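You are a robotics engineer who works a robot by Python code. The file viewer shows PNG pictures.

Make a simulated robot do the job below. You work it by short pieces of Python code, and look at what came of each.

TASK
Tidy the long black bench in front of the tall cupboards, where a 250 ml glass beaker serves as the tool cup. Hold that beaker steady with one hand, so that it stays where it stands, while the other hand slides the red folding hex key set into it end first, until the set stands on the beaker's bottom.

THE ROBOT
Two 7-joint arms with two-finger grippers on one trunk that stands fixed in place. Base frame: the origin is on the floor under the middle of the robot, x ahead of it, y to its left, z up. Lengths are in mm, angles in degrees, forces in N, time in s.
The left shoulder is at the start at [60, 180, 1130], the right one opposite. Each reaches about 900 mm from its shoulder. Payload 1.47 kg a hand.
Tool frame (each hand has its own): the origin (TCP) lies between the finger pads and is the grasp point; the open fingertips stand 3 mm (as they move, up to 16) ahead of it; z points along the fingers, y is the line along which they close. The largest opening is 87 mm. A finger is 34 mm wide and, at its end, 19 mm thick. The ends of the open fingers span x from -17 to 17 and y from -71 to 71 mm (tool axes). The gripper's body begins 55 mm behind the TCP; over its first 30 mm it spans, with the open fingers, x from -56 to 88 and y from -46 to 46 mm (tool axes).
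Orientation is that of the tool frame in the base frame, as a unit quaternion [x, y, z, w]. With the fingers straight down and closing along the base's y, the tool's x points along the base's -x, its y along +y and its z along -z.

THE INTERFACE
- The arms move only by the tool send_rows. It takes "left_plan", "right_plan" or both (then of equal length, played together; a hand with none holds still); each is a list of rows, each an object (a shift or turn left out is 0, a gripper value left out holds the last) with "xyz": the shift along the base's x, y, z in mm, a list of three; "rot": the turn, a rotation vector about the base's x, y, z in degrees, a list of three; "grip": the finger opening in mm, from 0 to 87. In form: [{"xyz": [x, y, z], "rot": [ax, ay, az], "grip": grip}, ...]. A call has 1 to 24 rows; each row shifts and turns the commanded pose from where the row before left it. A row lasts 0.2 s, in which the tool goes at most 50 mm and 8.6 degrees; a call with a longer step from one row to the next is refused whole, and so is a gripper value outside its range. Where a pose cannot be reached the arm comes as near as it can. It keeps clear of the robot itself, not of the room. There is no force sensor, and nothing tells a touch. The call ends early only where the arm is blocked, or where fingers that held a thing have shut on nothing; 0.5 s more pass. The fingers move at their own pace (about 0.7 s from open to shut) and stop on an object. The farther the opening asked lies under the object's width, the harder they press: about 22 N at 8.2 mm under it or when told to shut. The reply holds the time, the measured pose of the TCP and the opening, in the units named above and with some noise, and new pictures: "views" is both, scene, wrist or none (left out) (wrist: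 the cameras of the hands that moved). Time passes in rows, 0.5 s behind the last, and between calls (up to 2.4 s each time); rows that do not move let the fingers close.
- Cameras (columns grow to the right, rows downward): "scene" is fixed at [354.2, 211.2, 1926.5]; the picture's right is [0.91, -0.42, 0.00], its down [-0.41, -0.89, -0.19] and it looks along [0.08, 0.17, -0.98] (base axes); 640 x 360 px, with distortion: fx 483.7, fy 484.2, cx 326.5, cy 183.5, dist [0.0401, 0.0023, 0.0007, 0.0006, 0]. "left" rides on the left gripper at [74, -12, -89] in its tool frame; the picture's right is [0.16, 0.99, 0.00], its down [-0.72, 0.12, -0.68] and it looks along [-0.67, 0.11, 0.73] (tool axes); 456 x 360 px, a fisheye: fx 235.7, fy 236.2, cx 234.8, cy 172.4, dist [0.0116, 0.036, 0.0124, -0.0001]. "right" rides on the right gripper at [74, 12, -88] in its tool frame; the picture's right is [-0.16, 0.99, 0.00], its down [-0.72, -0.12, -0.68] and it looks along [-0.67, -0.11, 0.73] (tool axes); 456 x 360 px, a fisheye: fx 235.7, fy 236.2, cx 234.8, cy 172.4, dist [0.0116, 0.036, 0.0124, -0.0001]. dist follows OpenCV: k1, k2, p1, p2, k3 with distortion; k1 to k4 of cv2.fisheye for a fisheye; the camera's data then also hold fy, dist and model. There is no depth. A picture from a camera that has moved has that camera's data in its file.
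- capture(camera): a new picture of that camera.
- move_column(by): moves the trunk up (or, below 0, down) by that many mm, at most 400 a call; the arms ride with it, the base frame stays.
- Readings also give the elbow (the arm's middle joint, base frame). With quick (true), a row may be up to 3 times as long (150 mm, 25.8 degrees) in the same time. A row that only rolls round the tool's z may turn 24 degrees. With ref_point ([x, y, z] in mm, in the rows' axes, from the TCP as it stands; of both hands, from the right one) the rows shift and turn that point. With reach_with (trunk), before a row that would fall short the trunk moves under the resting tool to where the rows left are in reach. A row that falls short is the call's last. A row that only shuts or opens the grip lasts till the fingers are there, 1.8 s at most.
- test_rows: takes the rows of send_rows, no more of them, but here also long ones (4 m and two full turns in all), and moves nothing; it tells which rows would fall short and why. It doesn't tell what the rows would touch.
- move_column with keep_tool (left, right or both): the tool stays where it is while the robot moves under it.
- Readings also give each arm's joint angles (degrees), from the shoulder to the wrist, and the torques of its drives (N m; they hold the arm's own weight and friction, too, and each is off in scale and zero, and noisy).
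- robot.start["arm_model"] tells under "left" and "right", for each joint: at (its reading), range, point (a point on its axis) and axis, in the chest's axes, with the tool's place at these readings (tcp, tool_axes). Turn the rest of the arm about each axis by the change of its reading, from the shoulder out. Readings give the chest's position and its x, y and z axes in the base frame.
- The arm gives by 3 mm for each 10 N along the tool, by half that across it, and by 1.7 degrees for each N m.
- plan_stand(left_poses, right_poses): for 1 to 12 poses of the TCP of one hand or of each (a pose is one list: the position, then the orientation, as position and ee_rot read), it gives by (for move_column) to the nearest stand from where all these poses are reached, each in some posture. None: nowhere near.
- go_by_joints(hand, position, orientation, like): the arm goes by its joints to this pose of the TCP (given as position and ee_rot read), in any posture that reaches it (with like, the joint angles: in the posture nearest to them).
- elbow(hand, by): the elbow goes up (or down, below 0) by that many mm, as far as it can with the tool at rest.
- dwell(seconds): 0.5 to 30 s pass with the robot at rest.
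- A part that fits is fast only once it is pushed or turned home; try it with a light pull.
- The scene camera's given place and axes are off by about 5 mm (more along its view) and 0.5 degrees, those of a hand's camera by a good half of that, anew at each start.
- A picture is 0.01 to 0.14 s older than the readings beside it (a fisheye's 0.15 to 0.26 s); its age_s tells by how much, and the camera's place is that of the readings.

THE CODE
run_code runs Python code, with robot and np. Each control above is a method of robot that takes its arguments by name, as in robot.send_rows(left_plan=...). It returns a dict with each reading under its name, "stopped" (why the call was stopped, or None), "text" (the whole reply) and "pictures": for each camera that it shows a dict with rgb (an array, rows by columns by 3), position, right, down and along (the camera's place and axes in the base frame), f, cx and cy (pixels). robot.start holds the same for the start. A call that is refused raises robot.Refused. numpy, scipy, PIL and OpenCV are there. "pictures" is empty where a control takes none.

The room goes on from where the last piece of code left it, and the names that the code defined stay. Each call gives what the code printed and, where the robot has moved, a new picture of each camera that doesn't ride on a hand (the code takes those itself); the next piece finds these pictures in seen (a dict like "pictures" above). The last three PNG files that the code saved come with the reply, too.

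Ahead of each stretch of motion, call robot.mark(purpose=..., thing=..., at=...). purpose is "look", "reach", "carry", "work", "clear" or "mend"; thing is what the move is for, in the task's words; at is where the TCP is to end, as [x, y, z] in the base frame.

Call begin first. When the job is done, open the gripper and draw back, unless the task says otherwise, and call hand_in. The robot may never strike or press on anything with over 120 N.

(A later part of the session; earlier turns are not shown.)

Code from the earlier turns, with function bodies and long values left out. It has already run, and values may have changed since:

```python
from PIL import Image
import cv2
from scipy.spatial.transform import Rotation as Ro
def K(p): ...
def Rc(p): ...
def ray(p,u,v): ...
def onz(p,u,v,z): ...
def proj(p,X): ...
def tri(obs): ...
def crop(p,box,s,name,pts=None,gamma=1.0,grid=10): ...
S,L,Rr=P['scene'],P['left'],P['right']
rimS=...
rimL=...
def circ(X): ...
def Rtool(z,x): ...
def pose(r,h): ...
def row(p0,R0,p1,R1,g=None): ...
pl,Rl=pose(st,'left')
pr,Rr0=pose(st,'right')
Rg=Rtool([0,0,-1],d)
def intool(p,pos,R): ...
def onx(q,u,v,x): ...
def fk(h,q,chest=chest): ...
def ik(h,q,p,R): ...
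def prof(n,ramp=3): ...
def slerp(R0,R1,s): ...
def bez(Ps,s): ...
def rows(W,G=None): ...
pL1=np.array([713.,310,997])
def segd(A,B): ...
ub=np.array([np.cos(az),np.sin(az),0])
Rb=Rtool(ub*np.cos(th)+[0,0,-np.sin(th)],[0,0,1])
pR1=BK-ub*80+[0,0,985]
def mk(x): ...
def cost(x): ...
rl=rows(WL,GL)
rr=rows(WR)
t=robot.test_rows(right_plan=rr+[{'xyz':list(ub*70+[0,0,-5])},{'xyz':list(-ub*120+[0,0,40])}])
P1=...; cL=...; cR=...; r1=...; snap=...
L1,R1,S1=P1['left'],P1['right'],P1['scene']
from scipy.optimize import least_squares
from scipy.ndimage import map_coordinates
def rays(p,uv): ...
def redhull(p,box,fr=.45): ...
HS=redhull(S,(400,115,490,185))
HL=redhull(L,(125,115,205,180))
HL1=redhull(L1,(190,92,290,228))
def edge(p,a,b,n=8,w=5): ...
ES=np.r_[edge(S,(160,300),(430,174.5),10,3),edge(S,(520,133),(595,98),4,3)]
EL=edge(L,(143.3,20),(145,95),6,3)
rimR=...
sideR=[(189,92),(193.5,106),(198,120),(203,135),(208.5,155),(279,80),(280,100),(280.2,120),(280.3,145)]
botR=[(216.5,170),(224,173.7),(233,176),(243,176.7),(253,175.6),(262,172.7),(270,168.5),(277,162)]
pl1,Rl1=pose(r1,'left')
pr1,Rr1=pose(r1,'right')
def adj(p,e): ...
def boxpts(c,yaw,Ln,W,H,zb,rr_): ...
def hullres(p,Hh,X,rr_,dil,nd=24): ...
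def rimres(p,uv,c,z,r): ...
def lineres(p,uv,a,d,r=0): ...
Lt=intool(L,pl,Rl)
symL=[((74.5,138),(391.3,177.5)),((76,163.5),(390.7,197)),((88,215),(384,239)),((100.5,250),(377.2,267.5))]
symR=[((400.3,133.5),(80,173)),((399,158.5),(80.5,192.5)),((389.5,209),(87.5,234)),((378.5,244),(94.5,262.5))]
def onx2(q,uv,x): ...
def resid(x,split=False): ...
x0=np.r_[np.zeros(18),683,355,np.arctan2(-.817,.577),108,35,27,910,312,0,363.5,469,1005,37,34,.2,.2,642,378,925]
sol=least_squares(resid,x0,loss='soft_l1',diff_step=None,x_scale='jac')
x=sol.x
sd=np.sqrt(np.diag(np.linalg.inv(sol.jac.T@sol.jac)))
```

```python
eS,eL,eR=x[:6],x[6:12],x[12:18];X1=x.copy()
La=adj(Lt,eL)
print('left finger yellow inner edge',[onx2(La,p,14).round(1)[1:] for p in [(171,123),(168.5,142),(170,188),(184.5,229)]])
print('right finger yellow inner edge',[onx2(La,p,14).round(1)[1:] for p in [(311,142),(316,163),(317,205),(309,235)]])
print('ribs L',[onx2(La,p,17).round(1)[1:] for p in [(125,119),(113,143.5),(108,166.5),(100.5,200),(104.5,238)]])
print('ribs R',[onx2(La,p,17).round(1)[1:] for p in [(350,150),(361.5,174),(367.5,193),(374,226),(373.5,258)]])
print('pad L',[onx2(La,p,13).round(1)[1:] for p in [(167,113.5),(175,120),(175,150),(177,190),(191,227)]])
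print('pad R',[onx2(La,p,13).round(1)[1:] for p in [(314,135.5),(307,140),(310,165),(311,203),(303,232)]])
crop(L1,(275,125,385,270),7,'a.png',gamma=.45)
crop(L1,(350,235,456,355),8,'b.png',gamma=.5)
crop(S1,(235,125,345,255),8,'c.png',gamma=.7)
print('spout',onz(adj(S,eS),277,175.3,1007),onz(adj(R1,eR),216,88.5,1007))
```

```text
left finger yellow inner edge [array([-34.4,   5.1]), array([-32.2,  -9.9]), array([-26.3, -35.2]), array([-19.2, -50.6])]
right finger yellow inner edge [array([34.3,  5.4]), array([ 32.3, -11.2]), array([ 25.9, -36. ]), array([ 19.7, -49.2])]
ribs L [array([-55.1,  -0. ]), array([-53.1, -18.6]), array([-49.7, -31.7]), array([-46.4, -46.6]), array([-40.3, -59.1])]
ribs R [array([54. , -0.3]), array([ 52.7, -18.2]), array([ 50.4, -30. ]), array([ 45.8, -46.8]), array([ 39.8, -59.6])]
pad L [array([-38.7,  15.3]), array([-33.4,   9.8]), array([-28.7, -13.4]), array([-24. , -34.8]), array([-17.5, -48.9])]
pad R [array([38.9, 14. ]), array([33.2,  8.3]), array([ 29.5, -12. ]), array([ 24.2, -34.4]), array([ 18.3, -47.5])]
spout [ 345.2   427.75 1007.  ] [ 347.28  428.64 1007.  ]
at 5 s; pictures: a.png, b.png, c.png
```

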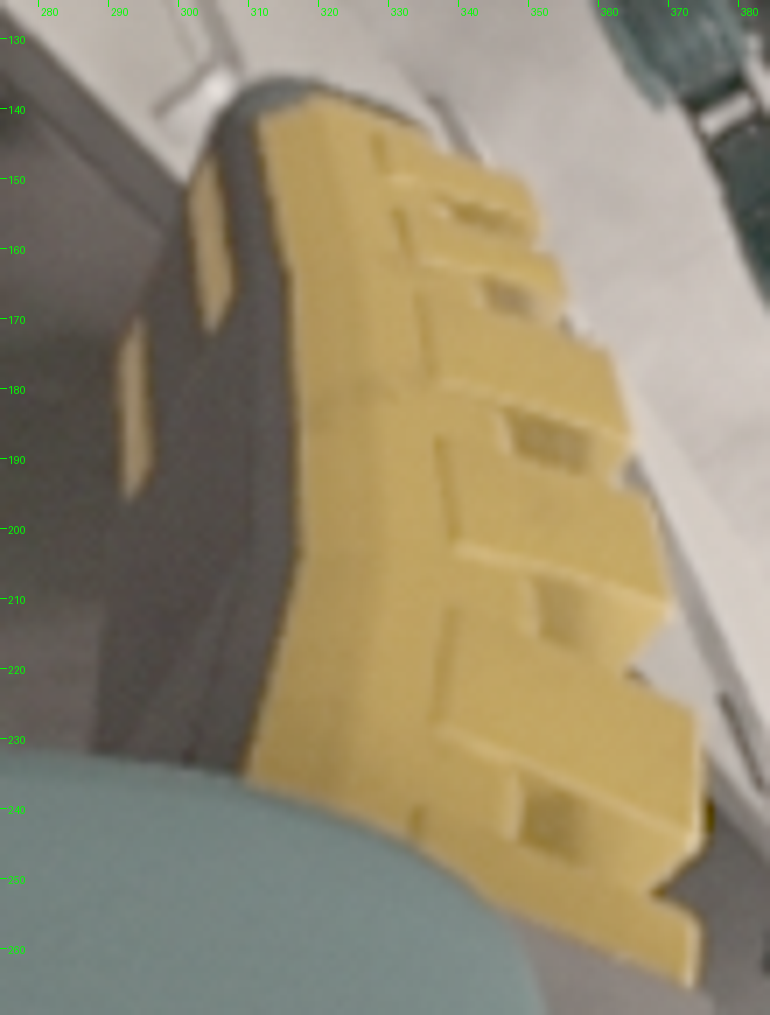

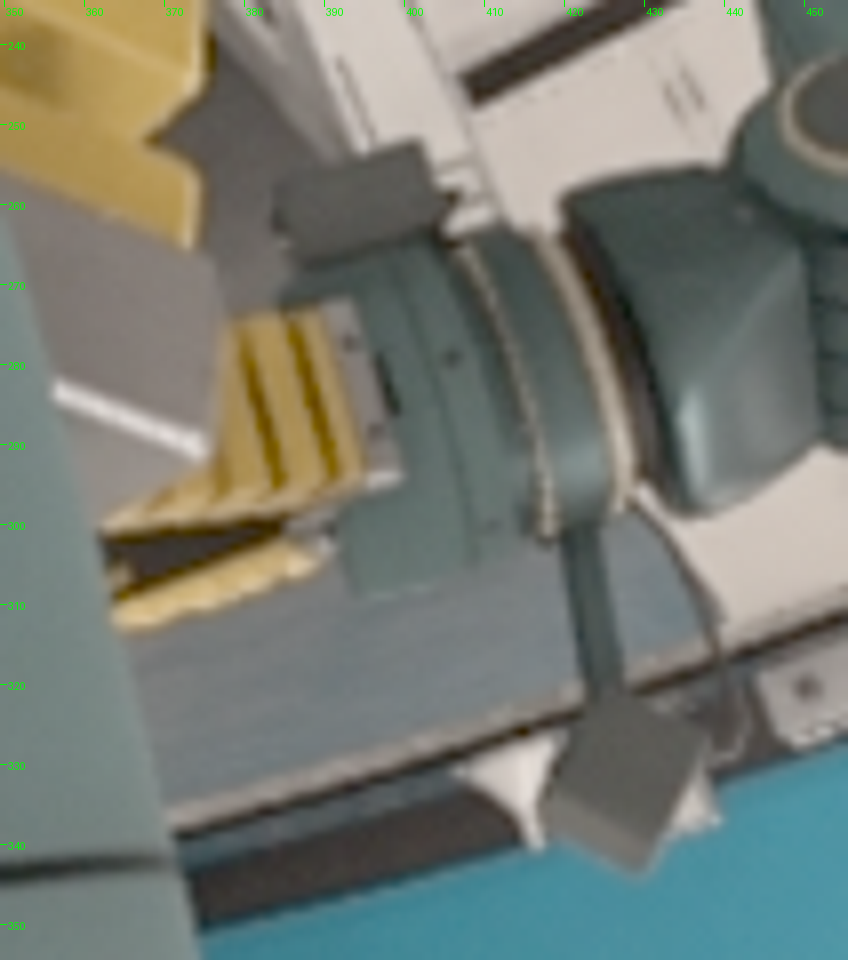

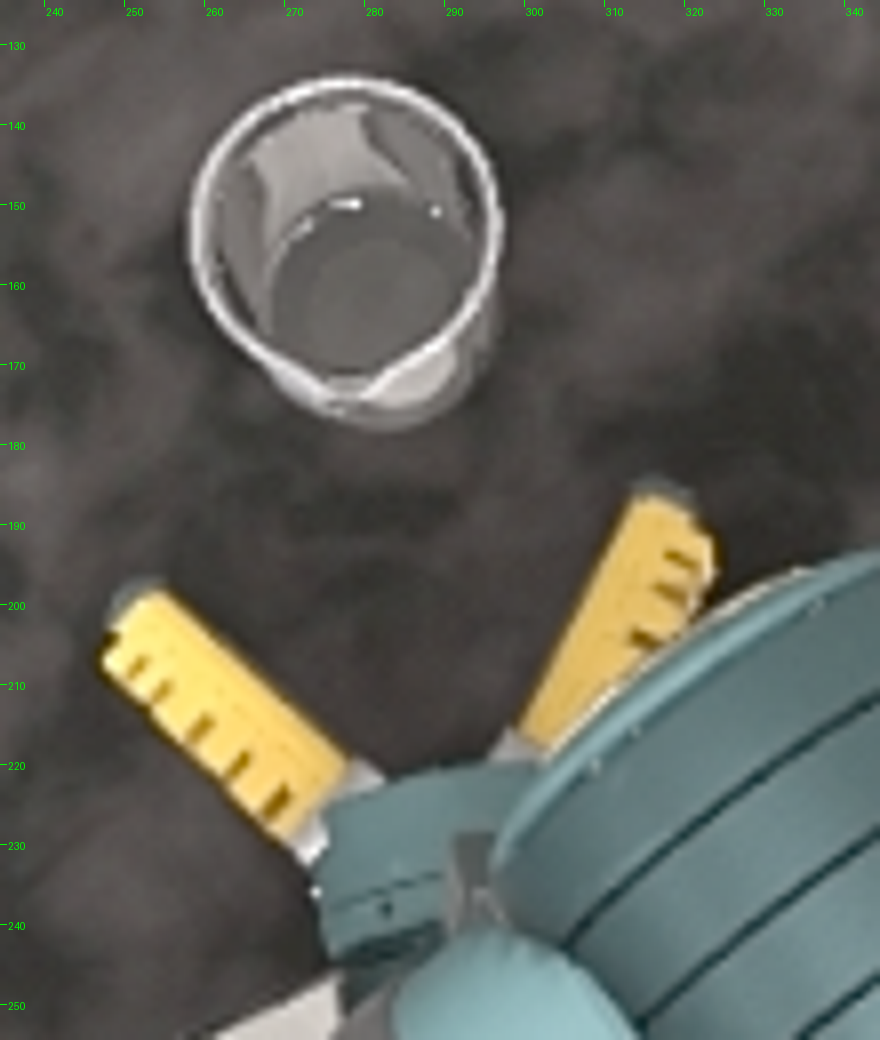

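```python
yaw=X1[20];d=np.array([np.cos(yaw),np.sin(yaw),0]);Cs=np.r_[X1[18:20],0];Ls=X1[21];zb=X1[24]
BK=np.r_[X1[27:29],0]
Rg=Rtool([0,0,-1],d);pG=Cs+d*(Ls/2+1.5)+[0,0,943.5]
th=np.radians(7);Rb=Rtool(ub*np.cos(th)+[0,0,-np.sin(th)],[0,0,1]);pB=BK-ub*1+[0,0,981]
print(pG,pB)
n=7;ss=prof(n,2.5)
WL=[(pl1,Rl1)]+[(bez([pl1,pG+[0,0,35],pG+[0,0,20],pG],s),slerp(Rl1,Rg,min(1,1.6*s))) for s in ss]
WR=[(pr1,Rr1)]+[(bez([pr1,pB],s),slerp(Rr1,Rb,min(1,1.3*s))) for s in ss]
robot.mark(purpose='reach',thing='red folding hex key set (left hand) and glass beaker (right hand)',at=[float(v) for v in pG])
r2=robot.send_rows(left_plan=rows(WL),right_plan=rows(WR));print(r2['text'])
P2=snap(save=False)
def ring(c,z,r,n=48):
    an=np.linspace(0,2*np.pi,n,endpoint=False);return np.c_[c[0]+r*np.cos(an),c[1]+r*np.sin(an),np.full(n,z)]
def wire(X):
    return np.concatenate([np.linspace(X[i],X[j],9) for i in range(8) for j in range(i+1,8) if bin(i^j).count('1')==1])
crop(P2['left'],(100,70,380,280),4,'a.png',gamma=.6,pts=proj(adj(P2['left'],eL),wire(boxpts(X1[18:20],yaw,Ls,X1[22],X1[23],zb,0))))
crop(P2['right'],(70,50,410,300),3,'b.png',gamma=.7,pts=proj(adj(P2['right'],eR),ring(BK,X1[29],X1[30])))
crop(P2['scene'],(225,110,345,230),8,'c.png',gamma=.7)
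```

```text
[703.55 310.55 943.5 ] [363.94 465.73 981.  ]
max step 10.9 0.58
max step 15.5 1.07
t: 6.5
left_position: [704.2, 308.9, 942.8]
left_ee_rot: [0.881, -0.473, 0.0, 0.0]
left_width: 59.5
left_joint angles: [2.8, 60.8, -18.0, 54.0, -4.4, 62.6, 114.2]
left_joint torques: [-7.19, -24.47, 2.6, -6.13, -0.23, -0.13, -0.33]
left_elbow: [393.4, 257.2, 1256.7]
right_position: [363.8, 463.5, 981.2]
right_ee_rot: [0.589, 0.461, 0.523, -0.409]
right_width: 86.8
right_joint angles: [-32.4, 83.3, 30.4, 91.8, 158.0, 43.0, -34.2]
right_joint torques: [-5.84, -22.36, 8.2, -3.94, -0.77, 1.14, -0.12]
right_elbow: [357.0, 17.4, 1213.0]
left joints allow a turn about the tool's z of: [310.0, -70.0]
right joints allow a turn about the tool's z of: [240.0, -60.0]
trunk travel left (down, up): [-130.0, 100.0]
chest position: [30.7, 0.6, 1130.4]
chest axes: [[1.0, 0.0, -0.0001], [0.0, 1.0, 0.0], [0.0001, 0.0, 1.0]]
at 6 s; pictures: scene, a.png, b.png, c.png
```

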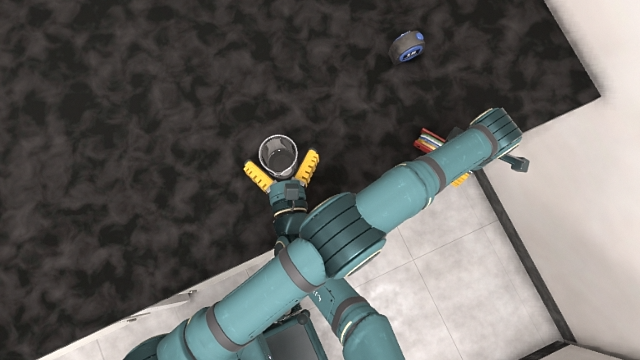

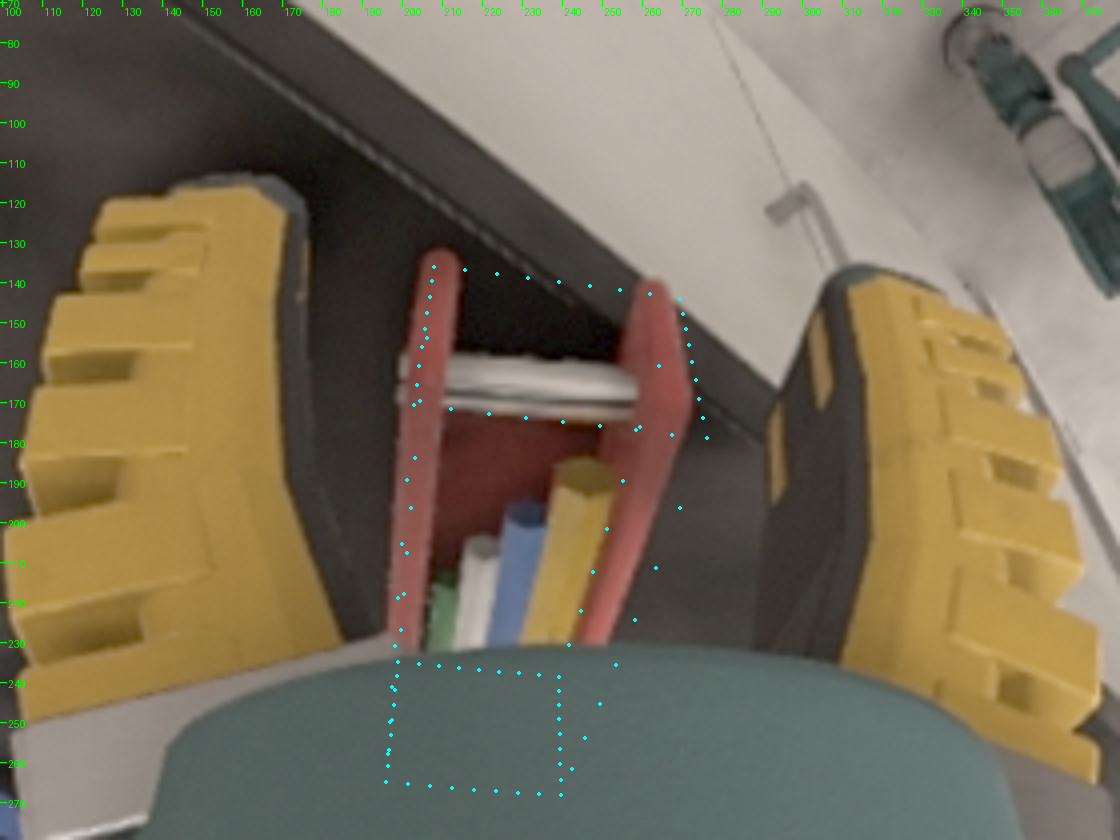

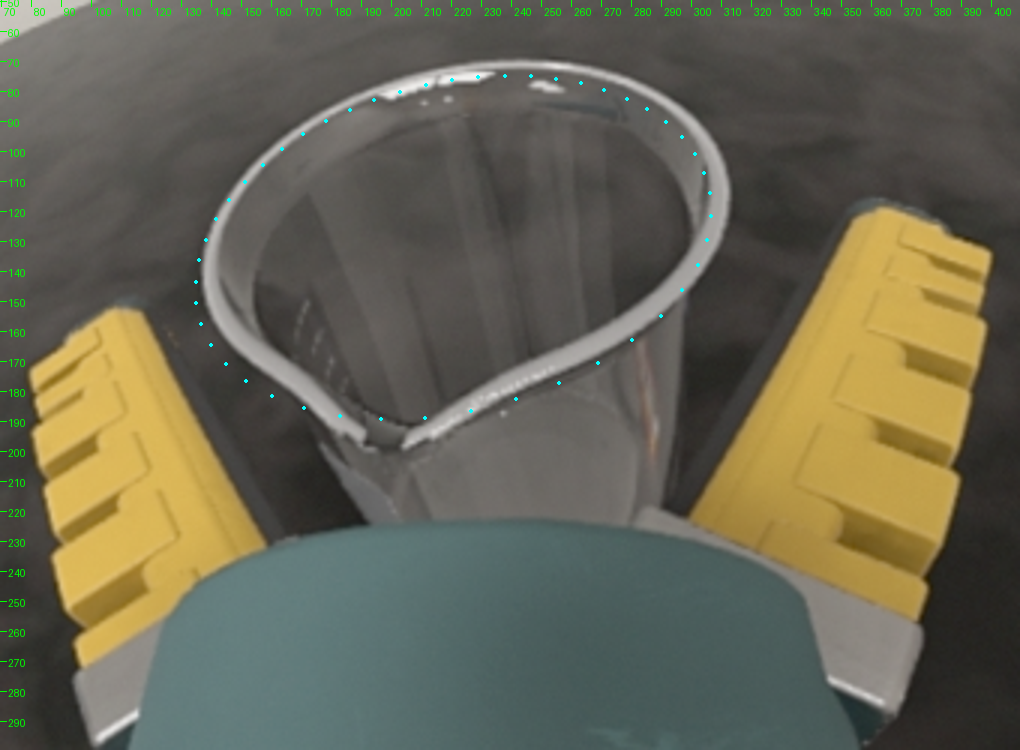

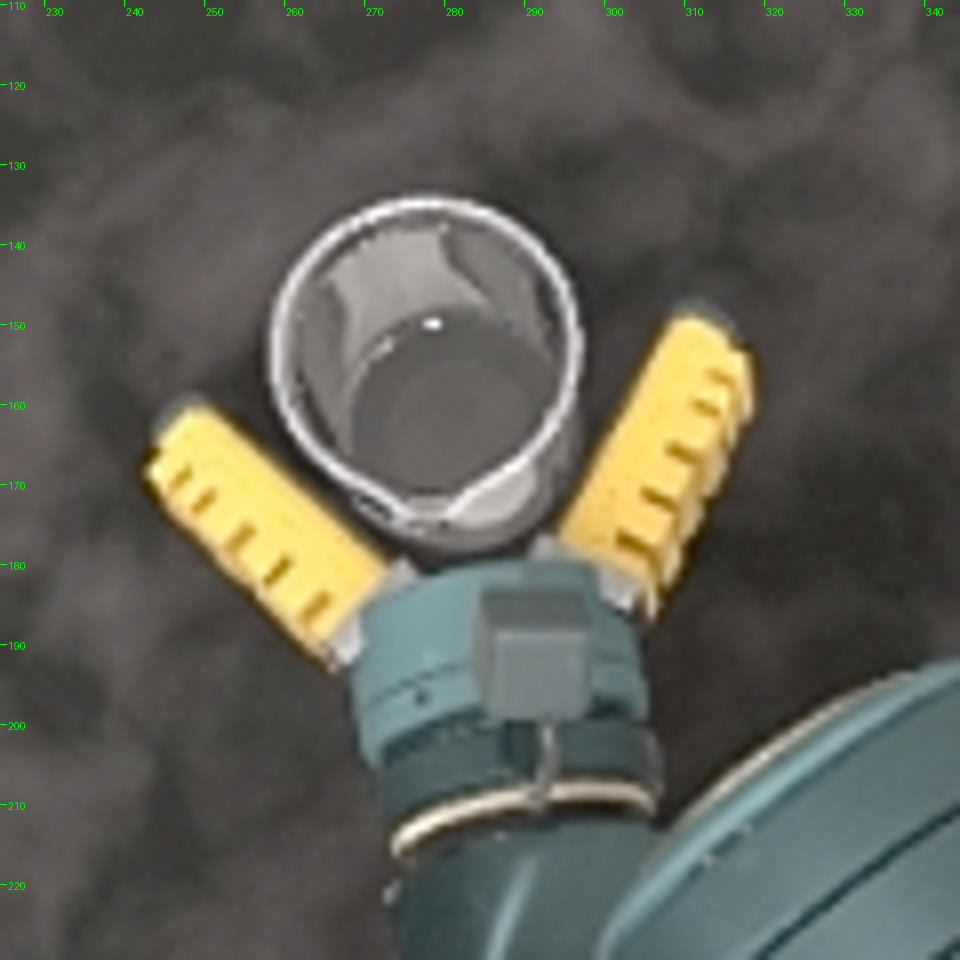

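```python
def avg(c,n=8):
    ps=[robot.capture(camera=c) for _ in range(n)];Q=[q['pictures'][c] for q in ps];p=dict(Q[0])
    for k in ['position','right','down','along']: p[k]=np.mean([q[k] for q in Q],0)
    p['rgb']=np.mean([q['rgb'] for q in Q],0).round().astype(np.uint8)
    print(c,p['position'],np.std([q['position'] for q in Q],0),list(ps[0].keys()),ps[-1]['text'][:80])
    return p
L2=avg('left');R2=avg('right');S2=avg('scene',4)
pl2,Rl2=pose(r2,'left');pr2,Rr2=pose(r2,'right')
for p,a,b in ((L,pl,Rl),(L1,pl1,Rl1),(L2,pl2,Rl2),(Rr,pr,Rr0),(R1,pr1,Rr1),(R2,pr2,Rr2)):
    q=intool(p,a,b);print(q['position'],q['along']*100,q['right']*100)
crop(L2,(185,120,285,240),9,'a.png',gamma=.6)
crop(R2,(125,60,325,210),6,'b.png',gamma=.7)
crop(R2,(70,105,410,305),4,'c.png',gamma=.7)
```

```text
left [ 755.2  256.  1030.6] [0. 0. 0.] ['stopped', 'text', 'taken', 'pictures'] taken
right [ 358.   385.  1066.2] [0. 0. 0.] ['stopped', 'text', 'taken', 'pictures'] taken
scene [ 354.2  211.2 1926.5] [0. 0. 0.] ['stopped', 'text', 'taken', 'pictures'] taken
[ 73.82 -12.05 -88.3 ] [-66.94  11.06  73.47] [16.03 98.71 -0.25]
[ 72.5  -11.74 -88.34] [-67.09  10.73  73.38] [15.68 98.77 -0.11]
[ 72.27 -13.28 -87.8 ] [-67.01  11.11  73.38] [15.97 98.72 -0.37]
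[ 74.2   12.13 -89.42] [-66.92 -11.03  73.49] [-15.98  98.71   0.25]
[ 73.87  12.48 -88.33] [-67.28 -10.9   73.17] [-15.81  98.74   0.17]
[ 75.19  13.29 -87.12] [-67.32 -10.7   73.17] [-15.95  98.72  -0.23]
at 6 s; pictures: a.png, b.png, c.png
```

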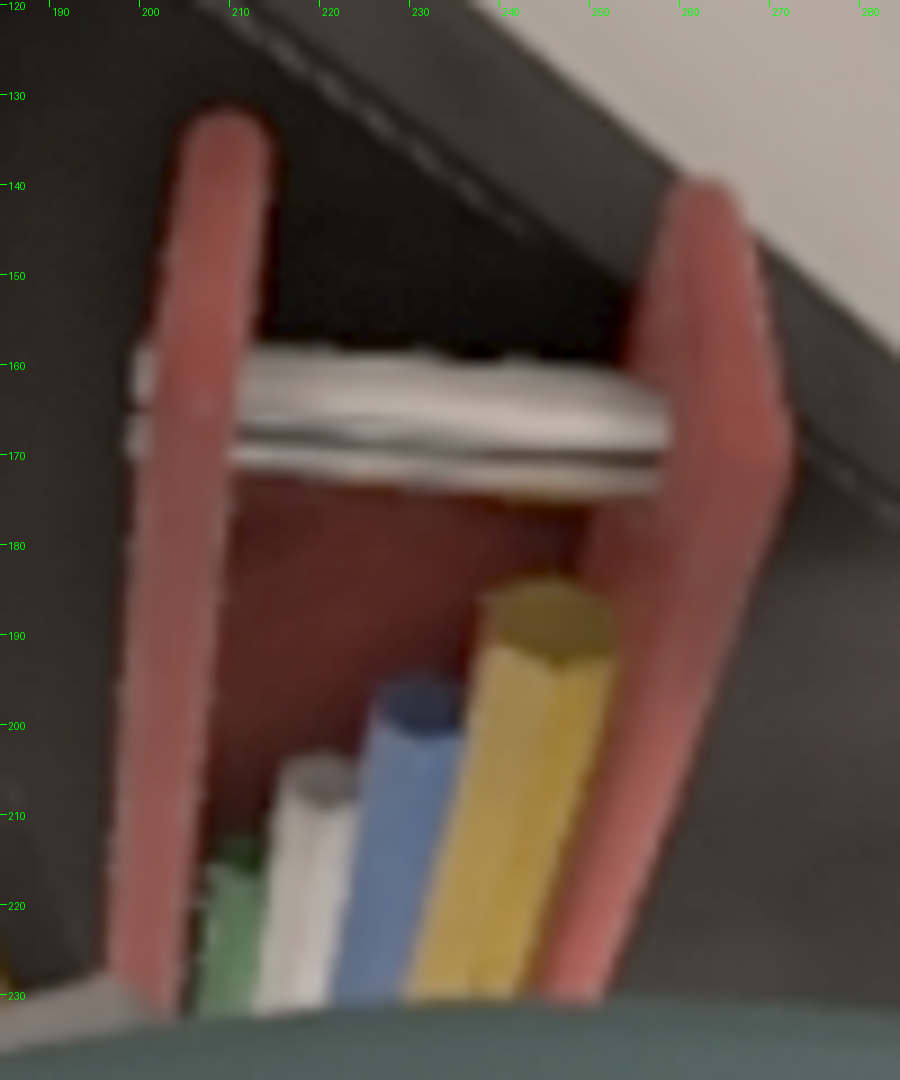

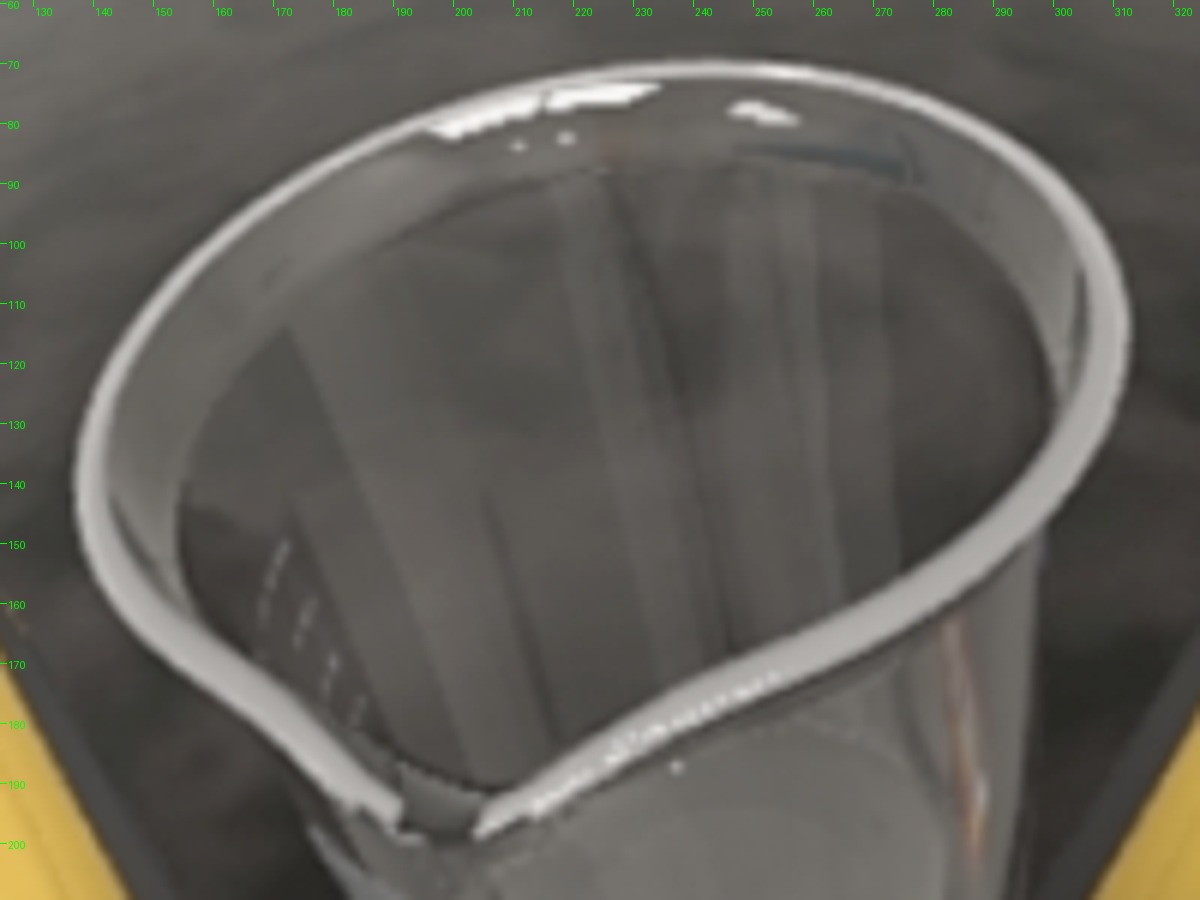

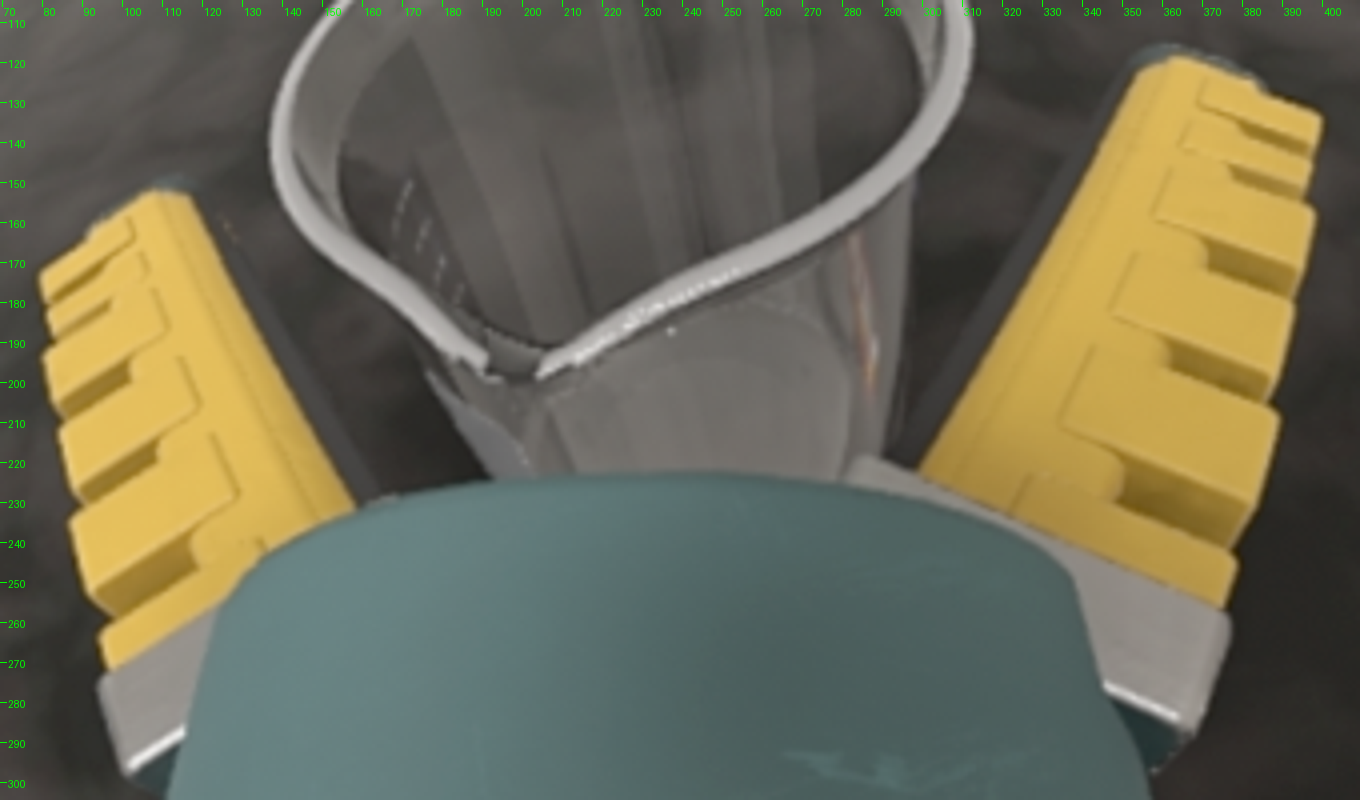

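```python
def mount(h):
    s=1 if h=='left' else -1
    al=np.array([-.671,.109*s,.7333]);al/=np.linalg.norm(al);ri=np.array([.1595*s,.9872,0]);ri-=al*(ri@al);ri/=np.linalg.norm(ri)
    return np.array([73.8,-12.2*s,-88.5]),np.c_[ri,np.cross(al,ri),al]
def toolfromcam(h,p):
    t,M=mount(h);R=Ro.from_matrix(Rc(p)@M.T);return p['position']-R.apply(t),R
def meanpose(ps): return np.mean([p[0] for p in ps],0),Ro.from_quat([p[1].as_quat() for p in ps]).mean()
def camat(h,p,T,e=None,n=None):
    t,M=mount(h);pos,R=T
    if n is not None: pos=pos+n[:3];R=Ro.from_rotvec(np.radians(n[3:]))*R
    q=dict(p);q['position']=pos+R.apply(t);q['right'],q['down'],q['along']=(R.as_matrix()@M).T
    return q if e is None else adj(q,e)
ID=(np.zeros(3),Ro.identity())
TL0=meanpose([(pl,Rl),toolfromcam('left',L)]);TL1=meanpose([(pl1,Rl1),toolfromcam('left',L1),cL]);TL2=meanpose([(pl2,Rl2),toolfromcam('left',L2)])
TR0=meanpose([(pr,Rr0),toolfromcam('right',Rr)]);TR1=meanpose([(pr1,Rr1),toolfromcam('right',R1),cR]);TR2=meanpose([(pr2,Rr2),toolfromcam('right',R2)])
print(TL1[0],TL2[0],TR1[0],TR2[0])
outL2=[(196.4,226),(197.5,205),(199,185),(200.5,174),(202.5,152),(204.2,137),(206,132.8),(209.5,131.3),(262.5,138.9),(266,140.8),(268,147),(270.7,160),(272.8,168),(271.7,175),(267.5,186),(262,200),(256.5,215),(251.3,229)]
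rimR2=[(139.8,140),(142.5,124),(150,110.5),(163,97.3),(180,86),(200,77.5),(225,72),(243,70.7),(262,72.3),(280,78),(295,86.5),(305.5,98.5),(309.5,113),(306.5,130),(297.5,144),(283,156),(266,165.5),(143,155)]
sideR2=[(298.3,152),(296.7,175),(294,195),(290.7,214),(176,199),(191,223)]
from scipy.spatial import ConvexHull
sph=np.array([[np.cos(a)*np.cos(b),np.sin(a)*np.cos(b),np.sin(b)] for a in np.linspace(0,2*np.pi,16,endpoint=False) for b in np.linspace(-np.pi/2,np.pi/2,9)])
def outres(p,uv,X,rr_):
    c=X.mean(0)-p['position'];c/=np.linalg.norm(c);u=np.cross(p['down'],c);u/=np.linalg.norm(u);v=np.cross(c,u)
    D=rays(p,uv);o=np.c_[D@u,D@v]/(D@c)[:,None];Y=(X[:,None]+sph[None]*rr_).reshape(-1,3)-p['position'];m=np.c_[Y@u,Y@v]/(Y@c)[:,None]
    E=ConvexHull(m).equations;return (o@E[:,:2].T+E[:,2]).max(1)*p['f']
edgeL2=[(210,121.5),(227,133.5),(243,145.5),(279,173),(160,85.3)]
def resid2(x,split=False):
    eS,eL,eR=x[:6],x[6:12],x[12:18];c=x[18:20];yaw,Ln,W,H,zb,y0,sl=x[20:27];bc=x[27:29];zr,rrim,rb=x[29:32];dil=x[32:34];rc=x[37];N=x[38:].reshape(6,6)
    s=adj(S,eS);l=camat('left',L,TL0,eL,N[0]);l1=camat('left',L1,TL1,eL,N[1]);l2=camat('left',L2,TL2,eL,N[2])
    r_=camat('right',Rr,TR0,eR,N[3]);r1_=camat('right',R1,TR1,eR,N[4]);r2_=camat('right',R2,TR2,eR,N[5])
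    X=boxpts(c,yaw,Ln,W,H,zb,rc);o={}
    o['prior']=np.r_[eS/[3,3,7,.35,.35,.35],eL/[1.8,1.8,2.5,.25,.25,.25],eR/[1.8,1.8,2.5,.25,.25,.25],(dil-.1)/.3,sl/.02,(rc-2.2)/.5]
    o['N']=(N/[.5,.5,.5,.1,.1,.1]).ravel()
    o['hS']=hullres(s,HS,X,rc,dil[0])/.6;o['hL']=hullres(l,HL,X,rc,dil[1])/.8;o['hL1']=hullres(l1,HL1,X,rc,dil[1]-.3)/.6
    o['oL2']=outres(l2,outL2,X,rc)/.6
    o['rS']=rimres(s,rimS,bc,zr,rrim)/.4;o['rL']=rimres(l,rimL,bc,zr,rrim)/.6;o['rR']=rimres(r1_,rimR,bc,zr,rrim)/.6;o['rR2']=rimres(r2_,rimR2,bc,zr,rrim)/.7
    o['side']=np.r_[lineres(r1_,sideR,np.r_[bc,950],np.array([0,0,1.]),rb),lineres(r2_,sideR2,np.r_[bc,950],np.array([0,0,1.]),rb)]/.8
    o['bot']=rimres(r1_,botR,bc,zb+.7,rb-1.3)/2.0
    e0=np.array([500,y0,zb-.5]);ed=np.array([1,sl,0])
    o['eS']=lineres(s,ES,e0,ed)/.8;o['eL']=lineres(l,EL,e0,ed)/.9;o['eL2']=lineres(l2,edgeL2,e0,ed)/1.5
    piv=x[34:37];o['piv']=np.r_[proj(s,piv)[0]-(418,146),proj(l,piv)[0]-(173.3,133),proj(r_,piv)[0]-(377,101.2)]/.6
    sy=[]
    for h,p,e,sym in (('left',L,eL,symL),('right',Rr,eR,symR)):
        q=camat(h,p,ID,e);zz=[]
        for u,v in sym:
            A=onx2(q,u,17);B=onx2(q,v,17);sy+=[(A[1]+B[1])/.7,(A[2]-B[2])/.7];zz+=[abs(A[1]-B[1])/2,(A[2]+B[2])/2]
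        sy.append((zz[0]-71)/.7)
        if h=='left': z0=np.array(zz)
        else: sy+=list((z0-zz)/.7)
    o['sym']=np.array(sy)
    return o if split else np.concatenate(list(o.values()))
sol=least_squares(resid2,np.r_[X1,2.2,np.zeros(36)],loss='soft_l1',x_scale='jac',max_nfev=40);x=sol.x;X2=x.copy()
sd=np.sqrt(np.diag(np.linalg.inv(sol.jac.T@sol.jac)))
print(x[:6],x[6:12],x[12:18]);print(sd[:18])
for nme,v,s_ in zip('cx cy yaw L W H zb y0 sl bx by zr rrim rb d0 d1 px py pz rc'.split(),x[18:],sd[18:]): print(nme,round(v,3),round(s_,2))
for k,v in resid2(x,True).items(): print(k,v)
N=x[38:].reshape(6,6);d2=np.array([np.cos(x[20]),np.sin(x[20]),0])
print('set end B mid in left tool',TL2[1].inv().apply(np.r_[x[18:20],x[24]+x[23]/2]+d2*x[21]/2-TL2[0]-N[2,:3]),'axis',TL2[1].inv().apply(d2))
print('beaker in right tool',TR2[1].inv().apply(np.r_[x[27:29],981]-TR2[0]-N[5,:3]))
```

```text
[712.35 310.23 997.  ] [704.15 309.72 942.42] [343.47 391.9  984.89] [364.6  463.98 981.69]
[ 0.11  0.44  7.89 -0.07 -0.28  0.28] [-1.84  0.58  1.24  0.37  0.06  0.2 ] [-1.18  1.54  2.33 -0.4   0.6  -0.36]
[2.79 2.7  2.93 0.16 0.17 0.17 0.37 0.75 0.88 0.19 0.13 0.13 0.43 0.7  0.85 0.19 0.2  0.16]
cx 675.157 0.76
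cy 353.767 0.64
yaw -0.986 0.0
L 104.461 0.91
W 35.865 0.39
H 28.327 0.86
zb 918.648 1.06
y0 313.088 0.78
sl 0.003 0.0
bx 363.174 0.53
by 467.573 0.76
zr 1006.599 0.68
rrim 36.64 0.23
rb 33.005 0.27
d0 0.095 0.18
d1 -0.082 0.19
px 636.896 1.75
py 376.596 1.12
pz 933.176 3.45
rc 2.23 0.42
prior [ 0.04  0.15  1.13 -0.19 -0.81  0.79 -1.02  0.32  0.5   1.46  0.24  0.79 -0.66  0.85  0.93 -1.58  2.4  -1.42 -0.02 -0.61  0.13  0.06]
N [-0.56  0.22  0.14 -0.01  0.14  0.36  2.1  -0.75 -1.59 -0.34 -0.26 -0.17 -0.93  0.5   1.58 -0.07  0.26  0.01 -0.16  0.03 -0.07 -0.04  0.25  0.19  1.09  0.3
  0.37 -0.76 -0.11 -0.18 -0.33 -0.39 -0.38 -0.2  -0.47  0.01]
hS [ 0.02 -0.02  0.2  -0.05  0.63  0.92  1.12  1.03 -0.14 -0.2  -0.06  0.    0.05 -0.24 -0.89 -0.46 -0.28 -0.06  0.11 -0.05 -0.52 -0.26 -0.13 -0.03]
hL [ 1.07 -0.3  -0.2  -0.26 -0.51 -0.37  0.13  0.42  0.4   0.3   1.03  0.7   0.3  -0.5  -0.55  0.2  -0.57 -0.58 -0.12  0.17  0.51  0.69  1.27  1.26]
hL1 [-0.28 -0.26 -1.   -0.54 -0.1   0.24  0.49 -0.28 -0.1   0.08 -0.   -0.13 -0.26 -0.62 -0.08  0.24  0.16  0.16  0.18 -0.08  0.09  0.3   0.35 -0.06]
oL2 [-0.41 -0.08 -0.24 -1.36 -0.31  1.11  0.74  1.56  0.34 -0.86 -0.33  0.03  1.08  0.4   0.03 -0.54 -0.36 -0.14]
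rS [-0.29  0.08  0.13 -0.38  0.15 -0.37 -0.7  -0.5  -0.7  -0.24 -1.07 -0.84]
rL [ 0.24  0.53  0.45  0.12 -0.03 -0.08  0.09  0.25 -0.16  0.22  0.46]
rR [-0.16  0.78  1.13  0.94  0.76  0.32  0.32  0.09 -0.67 -0.32  0.57  0.76  0.15  0.92  1.74]
rR2 [-1.67 -0.94 -0.15  0.16  0.44  0.48  0.18  0.41  0.54 -0.26 -0.11 -0.11 -0.37  0.48  0.88 -0.02 -0.64 -0.21]
side [ 0.46 -0.02 -0.45 -1.05 -0.39  0.24  0.25 -0.46 -1.19  0.05  0.38 -0.48 -1.83  2.63  2.29]
bot [ 0.34 -0.12 -0.32 -0.29 -0.15 -0.06  0.16  0.4 ]
eS [ 0.62 -0.04 -0.12 -0.43 -0.59 -0.61 -0.86 -0.83 -0.78 -0.94 -0.7  -1.06 -0.74 -1.16]
eL [0.21 0.17 0.18 0.22 0.29 0.48]
eL2 [0.89 0.54 0.51 0.39 0.89]
piv [ 0.07  0.53  0.33  0.75  0.07 -0.54]
sym [ 0.1   0.48  0.72 -1.31 -0.15 -0.21 -0.32  0.55  1.06  2.03  1.39  0.03 -0.82 -0.06 -0.63 -0.45 -0.27  0.68  0.38  0.33  0.23  0.09 -0.41 -0.32 -0.58 -0.33]
set end B mid in left tool [-0.05 -0.42 10.4 ] axis [1. 0. 0.]
beaker in right tool [-0.09 -2.14  3.41]
at 6 s; pictures: none, as the robot has not moved
```

```python
eS,eL,eR=x[:6],x[6:12],x[12:18]
dl=d*1.0+[0,0,-1.5];dr=Rb.apply([0,-2.4,0])+ub*2+[0,0,-1.5]
robot.mark(purpose='reach',thing='red folding hex key set (left hand) and glass beaker (right hand)',at=[float(v) for v in TL2[0]+dl])
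r3=robot.send_rows(left_plan=[{'xyz':dl.tolist()},{'grip':0},{}],right_plan=[{'xyz':dr.tolist()},{'grip':60},{}]);print(r3['text'])
L3=avg('left',4);R3=avg('right',4);S3=avg('scene',4)
crop(L3,(100,70,380,280),4,'a.png',gamma=.6)
crop(R3,(70,50,410,300),3,'b.png',gamma=.7)
crop(S3,(225,110,345,230),8,'c.png',gamma=.7,pts=rimS)
```

```text
t: 8.2
left_position: [704.0, 309.1, 943.7]
left_ee_rot: [0.881, -0.473, 0.0, 0.0]
left_width: 30.5
left_joint angles: [2.7, 60.8, -18.0, 54.2, -4.4, 62.4, 114.3]
left_joint torques: [-6.36, -22.48, 2.83, -5.48, -0.15, -0.36, -0.38]
left_elbow: [393.0, 253.7, 1258.6]
right_position: [361.3, 466.7, 981.0]
right_ee_rot: [0.59, 0.46, 0.523, -0.408]
right_width: 64.9
right_joint angles: [-32.1, 84.1, 31.3, 91.4, 158.3, 42.9, -35.4]
right_joint torques: [-6.01, -22.46, 7.78, -4.26, -0.62, 0.99, -0.22]
right_elbow: [360.4, 16.4, 1207.1]
left joints allow a turn about the tool's z of: [310.0, -70.0]
right joints allow a turn about the tool's z of: [240.0, -50.0]
trunk travel left (down, up): [-130.0, 100.0]
chest position: [30.3, 0.5, 1130.7]
chest axes: [[1.0, 0.0, 0.0003], [0.0, 1.0, 0.0001], [-0.0003, -0.0001, 1.0]]
left [ 754.2  254.8 1031.4] [0. 0. 0.] ['stopped', 'text', 'taken', 'pictures'] taken
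right [ 355.8  387.5 1063.8] [0. 0. 0.] ['stopped', 'text', 'taken', 'pictures'] taken
scene [ 354.2  211.2 1926.5] [0. 0. 0.] ['stopped', 'text', 'taken', 'pictures'] taken
at 8 s; pictures: scene, a.png, b.png, c.png
```

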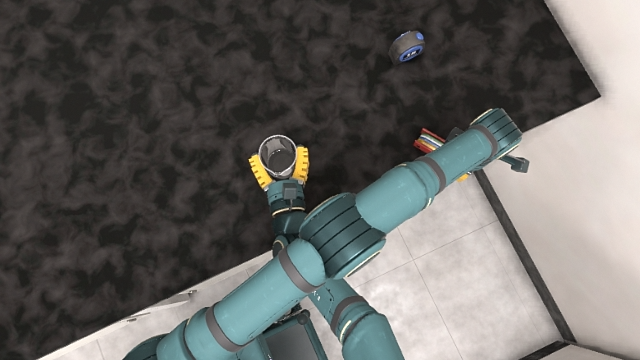

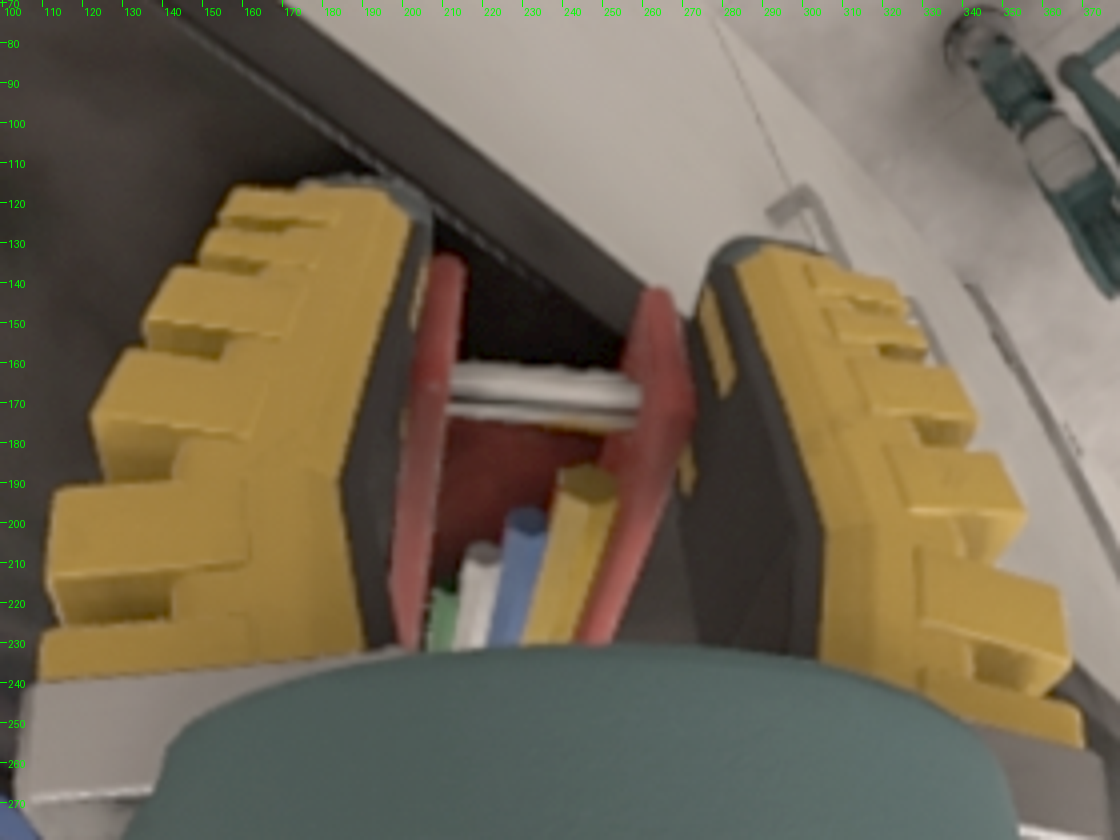

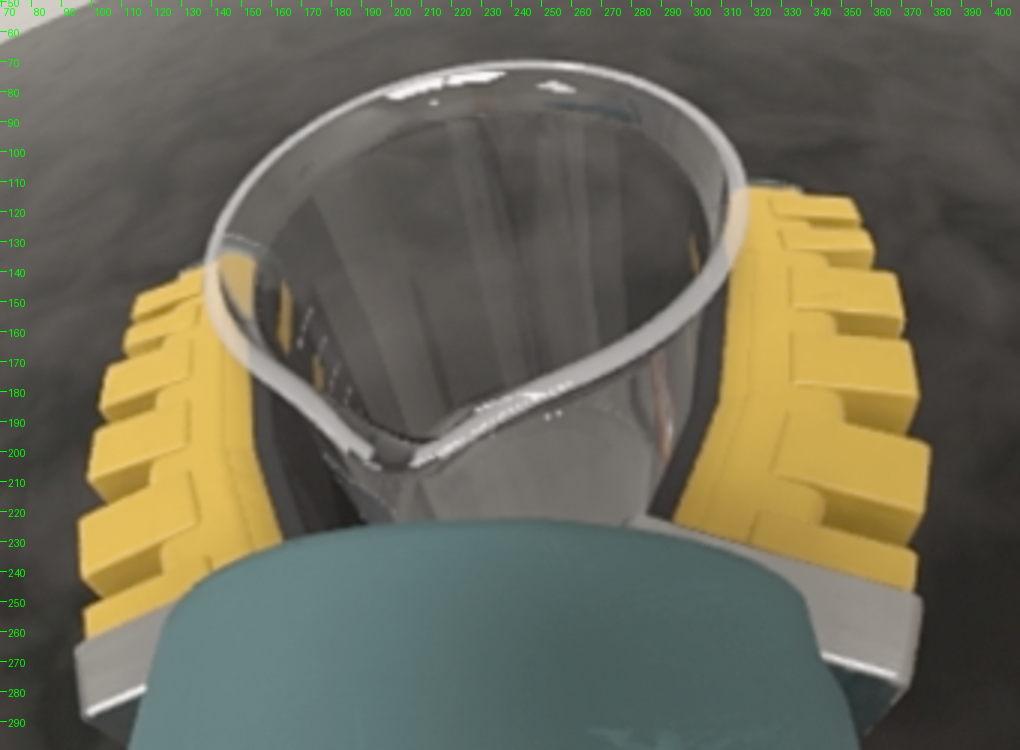

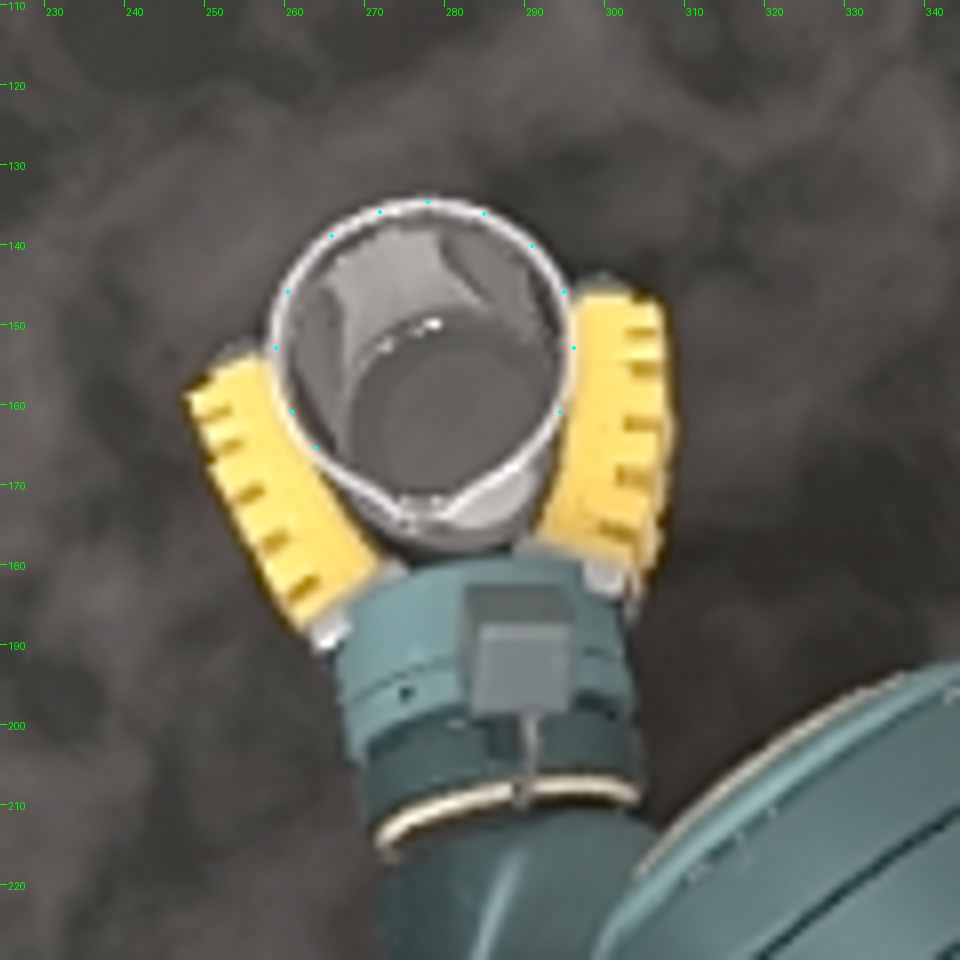

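```python
TL3=meanpose([pose(r3,'left'),toolfromcam('left',L3)]);p3=TL3[0];Rg3=TL3[1]
BK=np.r_[X2[27:29],0];zb=X2[24];zr=X2[29]
axr=np.cross(d,[0,0,1.])
piv=p3-d*103.3;piv[2]=zb+2.2
rel=Rg3.inv().apply(piv-p3);print(rel)
df=np.array([np.cos(np.radians(-45)),np.sin(np.radians(-45)),0]);Ri=Rtool(df,[0,0,1]);dyaw=np.radians(-45)-yaw
pH=BK-df*10.4+[0,0,zr+22+105.5]
pivH=pH+Ri.apply(rel)
betas=[3,9.5,17.5,25.5,33.5,41.5,49.5,57.5,65.5,73,79.5,84.5,88,90]+[90]*9
n=len(betas);k0=8
s2=np.r_[np.zeros(k0),prof(n-k0,4)]
lift=np.minimum(4,1.8+np.array(betas)/30)
WL=[(p3,Rg3)]
Rend=Ro.from_rotvec([0,0,dyaw])*Ro.from_rotvec(axr*np.pi/2)*Rg3
for b,s,lf in zip(betas,s2,lift):
    R=Ro.from_rotvec((Ri*Rend.inv()).as_rotvec()*s)*Ro.from_rotvec([0,0,dyaw*s])*Ro.from_rotvec(axr*np.radians(b))*Rg3
    a0=piv+[0,0,lf]
    pv=bez([a0,a0+[-25,8,105],pivH+[115,-30,22],pivH],s)
    WL.append((pv-R.apply(rel),R))
ql=r3['left_joint angles'];B=fk('right',r3['right_joint angles'])
for w in WL:
    ql=ik('left',ql,*w);A=fk('left',ql)
    print(w[0].round(),(w[0]+w[1].apply(rel)).round(),ql.round(),A[2][3].round(),A[2][5].round(),round(segd(list(A[2][1:])+[A[0]],list(B[2][1:])+[B[0]])),round(segd(list(A[2][1:])+[A[0]],[R3['position']]*2)))
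rl=rows(WL)
print(robot.test_rows(left_plan=rl+[{'xyz':[0,0,-110]}])['text'])
```

```text
[-103.27    0.38   22.67]
[704. 309. 943.] [646. 395. 921.] [  3.  60. -18.  55.  -5.  62. 114.] [ 394.  256. 1261.] [ 704.  309. 1136.] 151 229
[703. 311. 951.] [646. 395. 923.] [  4.  59. -17.  57.  -3.  61. 113.] [ 389.  265. 1269.] [ 697.  319. 1143.] 160 231
[701. 314. 962.] [646. 395. 923.] [  7.  55. -13.  60.   0.  57. 109.] [ 377.  284. 1283.] [ 683.  340. 1152.] 177 233
[697. 319. 976.] [646. 395. 923.] [ 11.  51.  -8.  64.   5.  54. 104.] [ 361.  309. 1295.] [ 665.  367. 1159.] 196 233
[693. 326. 988.] [646. 395. 923.] [16. 48. -3. 67. 10. 52. 98.] [ 345.  334. 1302.] [ 647.  395. 1162.] 211 233
[ 687.  334. 1000.] [646. 395. 924.] [22. 46.  3. 70. 16. 51. 91.] [ 329.  359. 1304.] [ 628.  422. 1160.] 223 224
[ 681.  343. 1009.] [646. 395. 924.] [29. 45.  8. 71. 22. 51. 84.] [ 313.  383. 1301.] [ 610.  449. 1154.] 232 214
[ 674.  354. 1017.] [646. 395. 924.] [35. 45. 14. 73. 28. 52. 77.] [ 298.  406. 1293.] [ 593.  475. 1143.] 239 204
[ 667.  365. 1024.] [646. 395. 925.] [41. 46. 19. 73. 33. 55. 71.] [ 285.  427. 1282.] [ 577.  500. 1127.] 240 195
[ 658.  377. 1033.] [645. 396. 930.] [47. 47. 23. 74. 38. 58. 65.] [ 271.  445. 1270.] [ 560.  523. 1113.] 222 189
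[ 646.  390. 1046.] [641. 397. 941.] [52. 48. 27. 74. 43. 61. 61.] [ 256.  461. 1262.] [ 543.  542. 1103.] 210 188
[ 632.  402. 1063.] [634. 399. 957.] [56. 48. 31. 76. 47. 64. 58.] [ 239.  473. 1260.] [ 524.  557. 1098.] 202 191
[ 613.  412. 1082.] [621. 402. 977.] [60. 46. 33. 79. 50. 67. 56.] [ 219.  481. 1266.] [ 501.  567. 1100.] 198 196
[ 591.  421. 1099.] [602. 406. 995.] [65. 44. 35. 83. 54. 69. 53.] [ 197.  487. 1276.] [ 476.  575. 1106.] 196 201
[ 567.  429. 1113.] [ 580.  411. 1009.] [69. 41. 37. 88. 56. 70. 51.] [ 176.  488. 1291.] [ 449.  580. 1113.] 190 198
[ 542.  434. 1124.] [ 556.  416. 1021.] [72. 37. 38. 92. 58. 71. 50.] [ 156.  485. 1309.] [ 421.  583. 1124.] 186 184
[ 515.  439. 1133.] [ 529.  422. 1029.] [76. 34. 38. 96. 59. 73. 48.] [ 136.  480. 1327.] [ 391.  587. 1133.] 181 170
[ 486.  445. 1138.] [ 500.  428. 1035.] [ 80.  30.  38. 100.  60.  75.  46.] [ 118.  473. 1343.] [ 360.  591. 1138.] 176 155
[ 455.  452. 1141.] [ 470.  435. 1038.] [ 85.  27.  38. 103.  60.  78.  44.] [ 101.  465. 1357.] [ 327.  595. 1141.] 171 140
[ 424.  459. 1142.] [ 439.  442. 1038.] [ 89.  25.  37. 106.  61.  81.  42.] [  87.  457. 1368.] [ 293.  600. 1142.] 166 126
[ 395.  465. 1140.] [ 411.  449. 1036.] [ 92.  23.  36. 109.  60.  84.  40.] [  76.  451. 1376.] [ 262.  604. 1140.] 161 116
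[ 374.  470. 1137.] [ 390.  454. 1034.] [ 95.  22.  36. 110.  60.  86.  38.] [  68.  447. 1380.] [ 240.  608. 1137.] 157 112
[ 361.  474. 1135.] [ 377.  457. 1032.] [ 97.  21.  35. 111.  59.  87.  38.] [  64.  446. 1382.] [ 226.  610. 1135.] 154 112
[ 356.  475. 1134.] [ 372.  459. 1031.] [ 97.  21.  35. 111.  59.  88.  37.] [  62.  445. 1383.] [ 220.  611. 1134.] 153 112
max step 31.8 8.0
every row is in reach
at 8 s; pictures: scene
```

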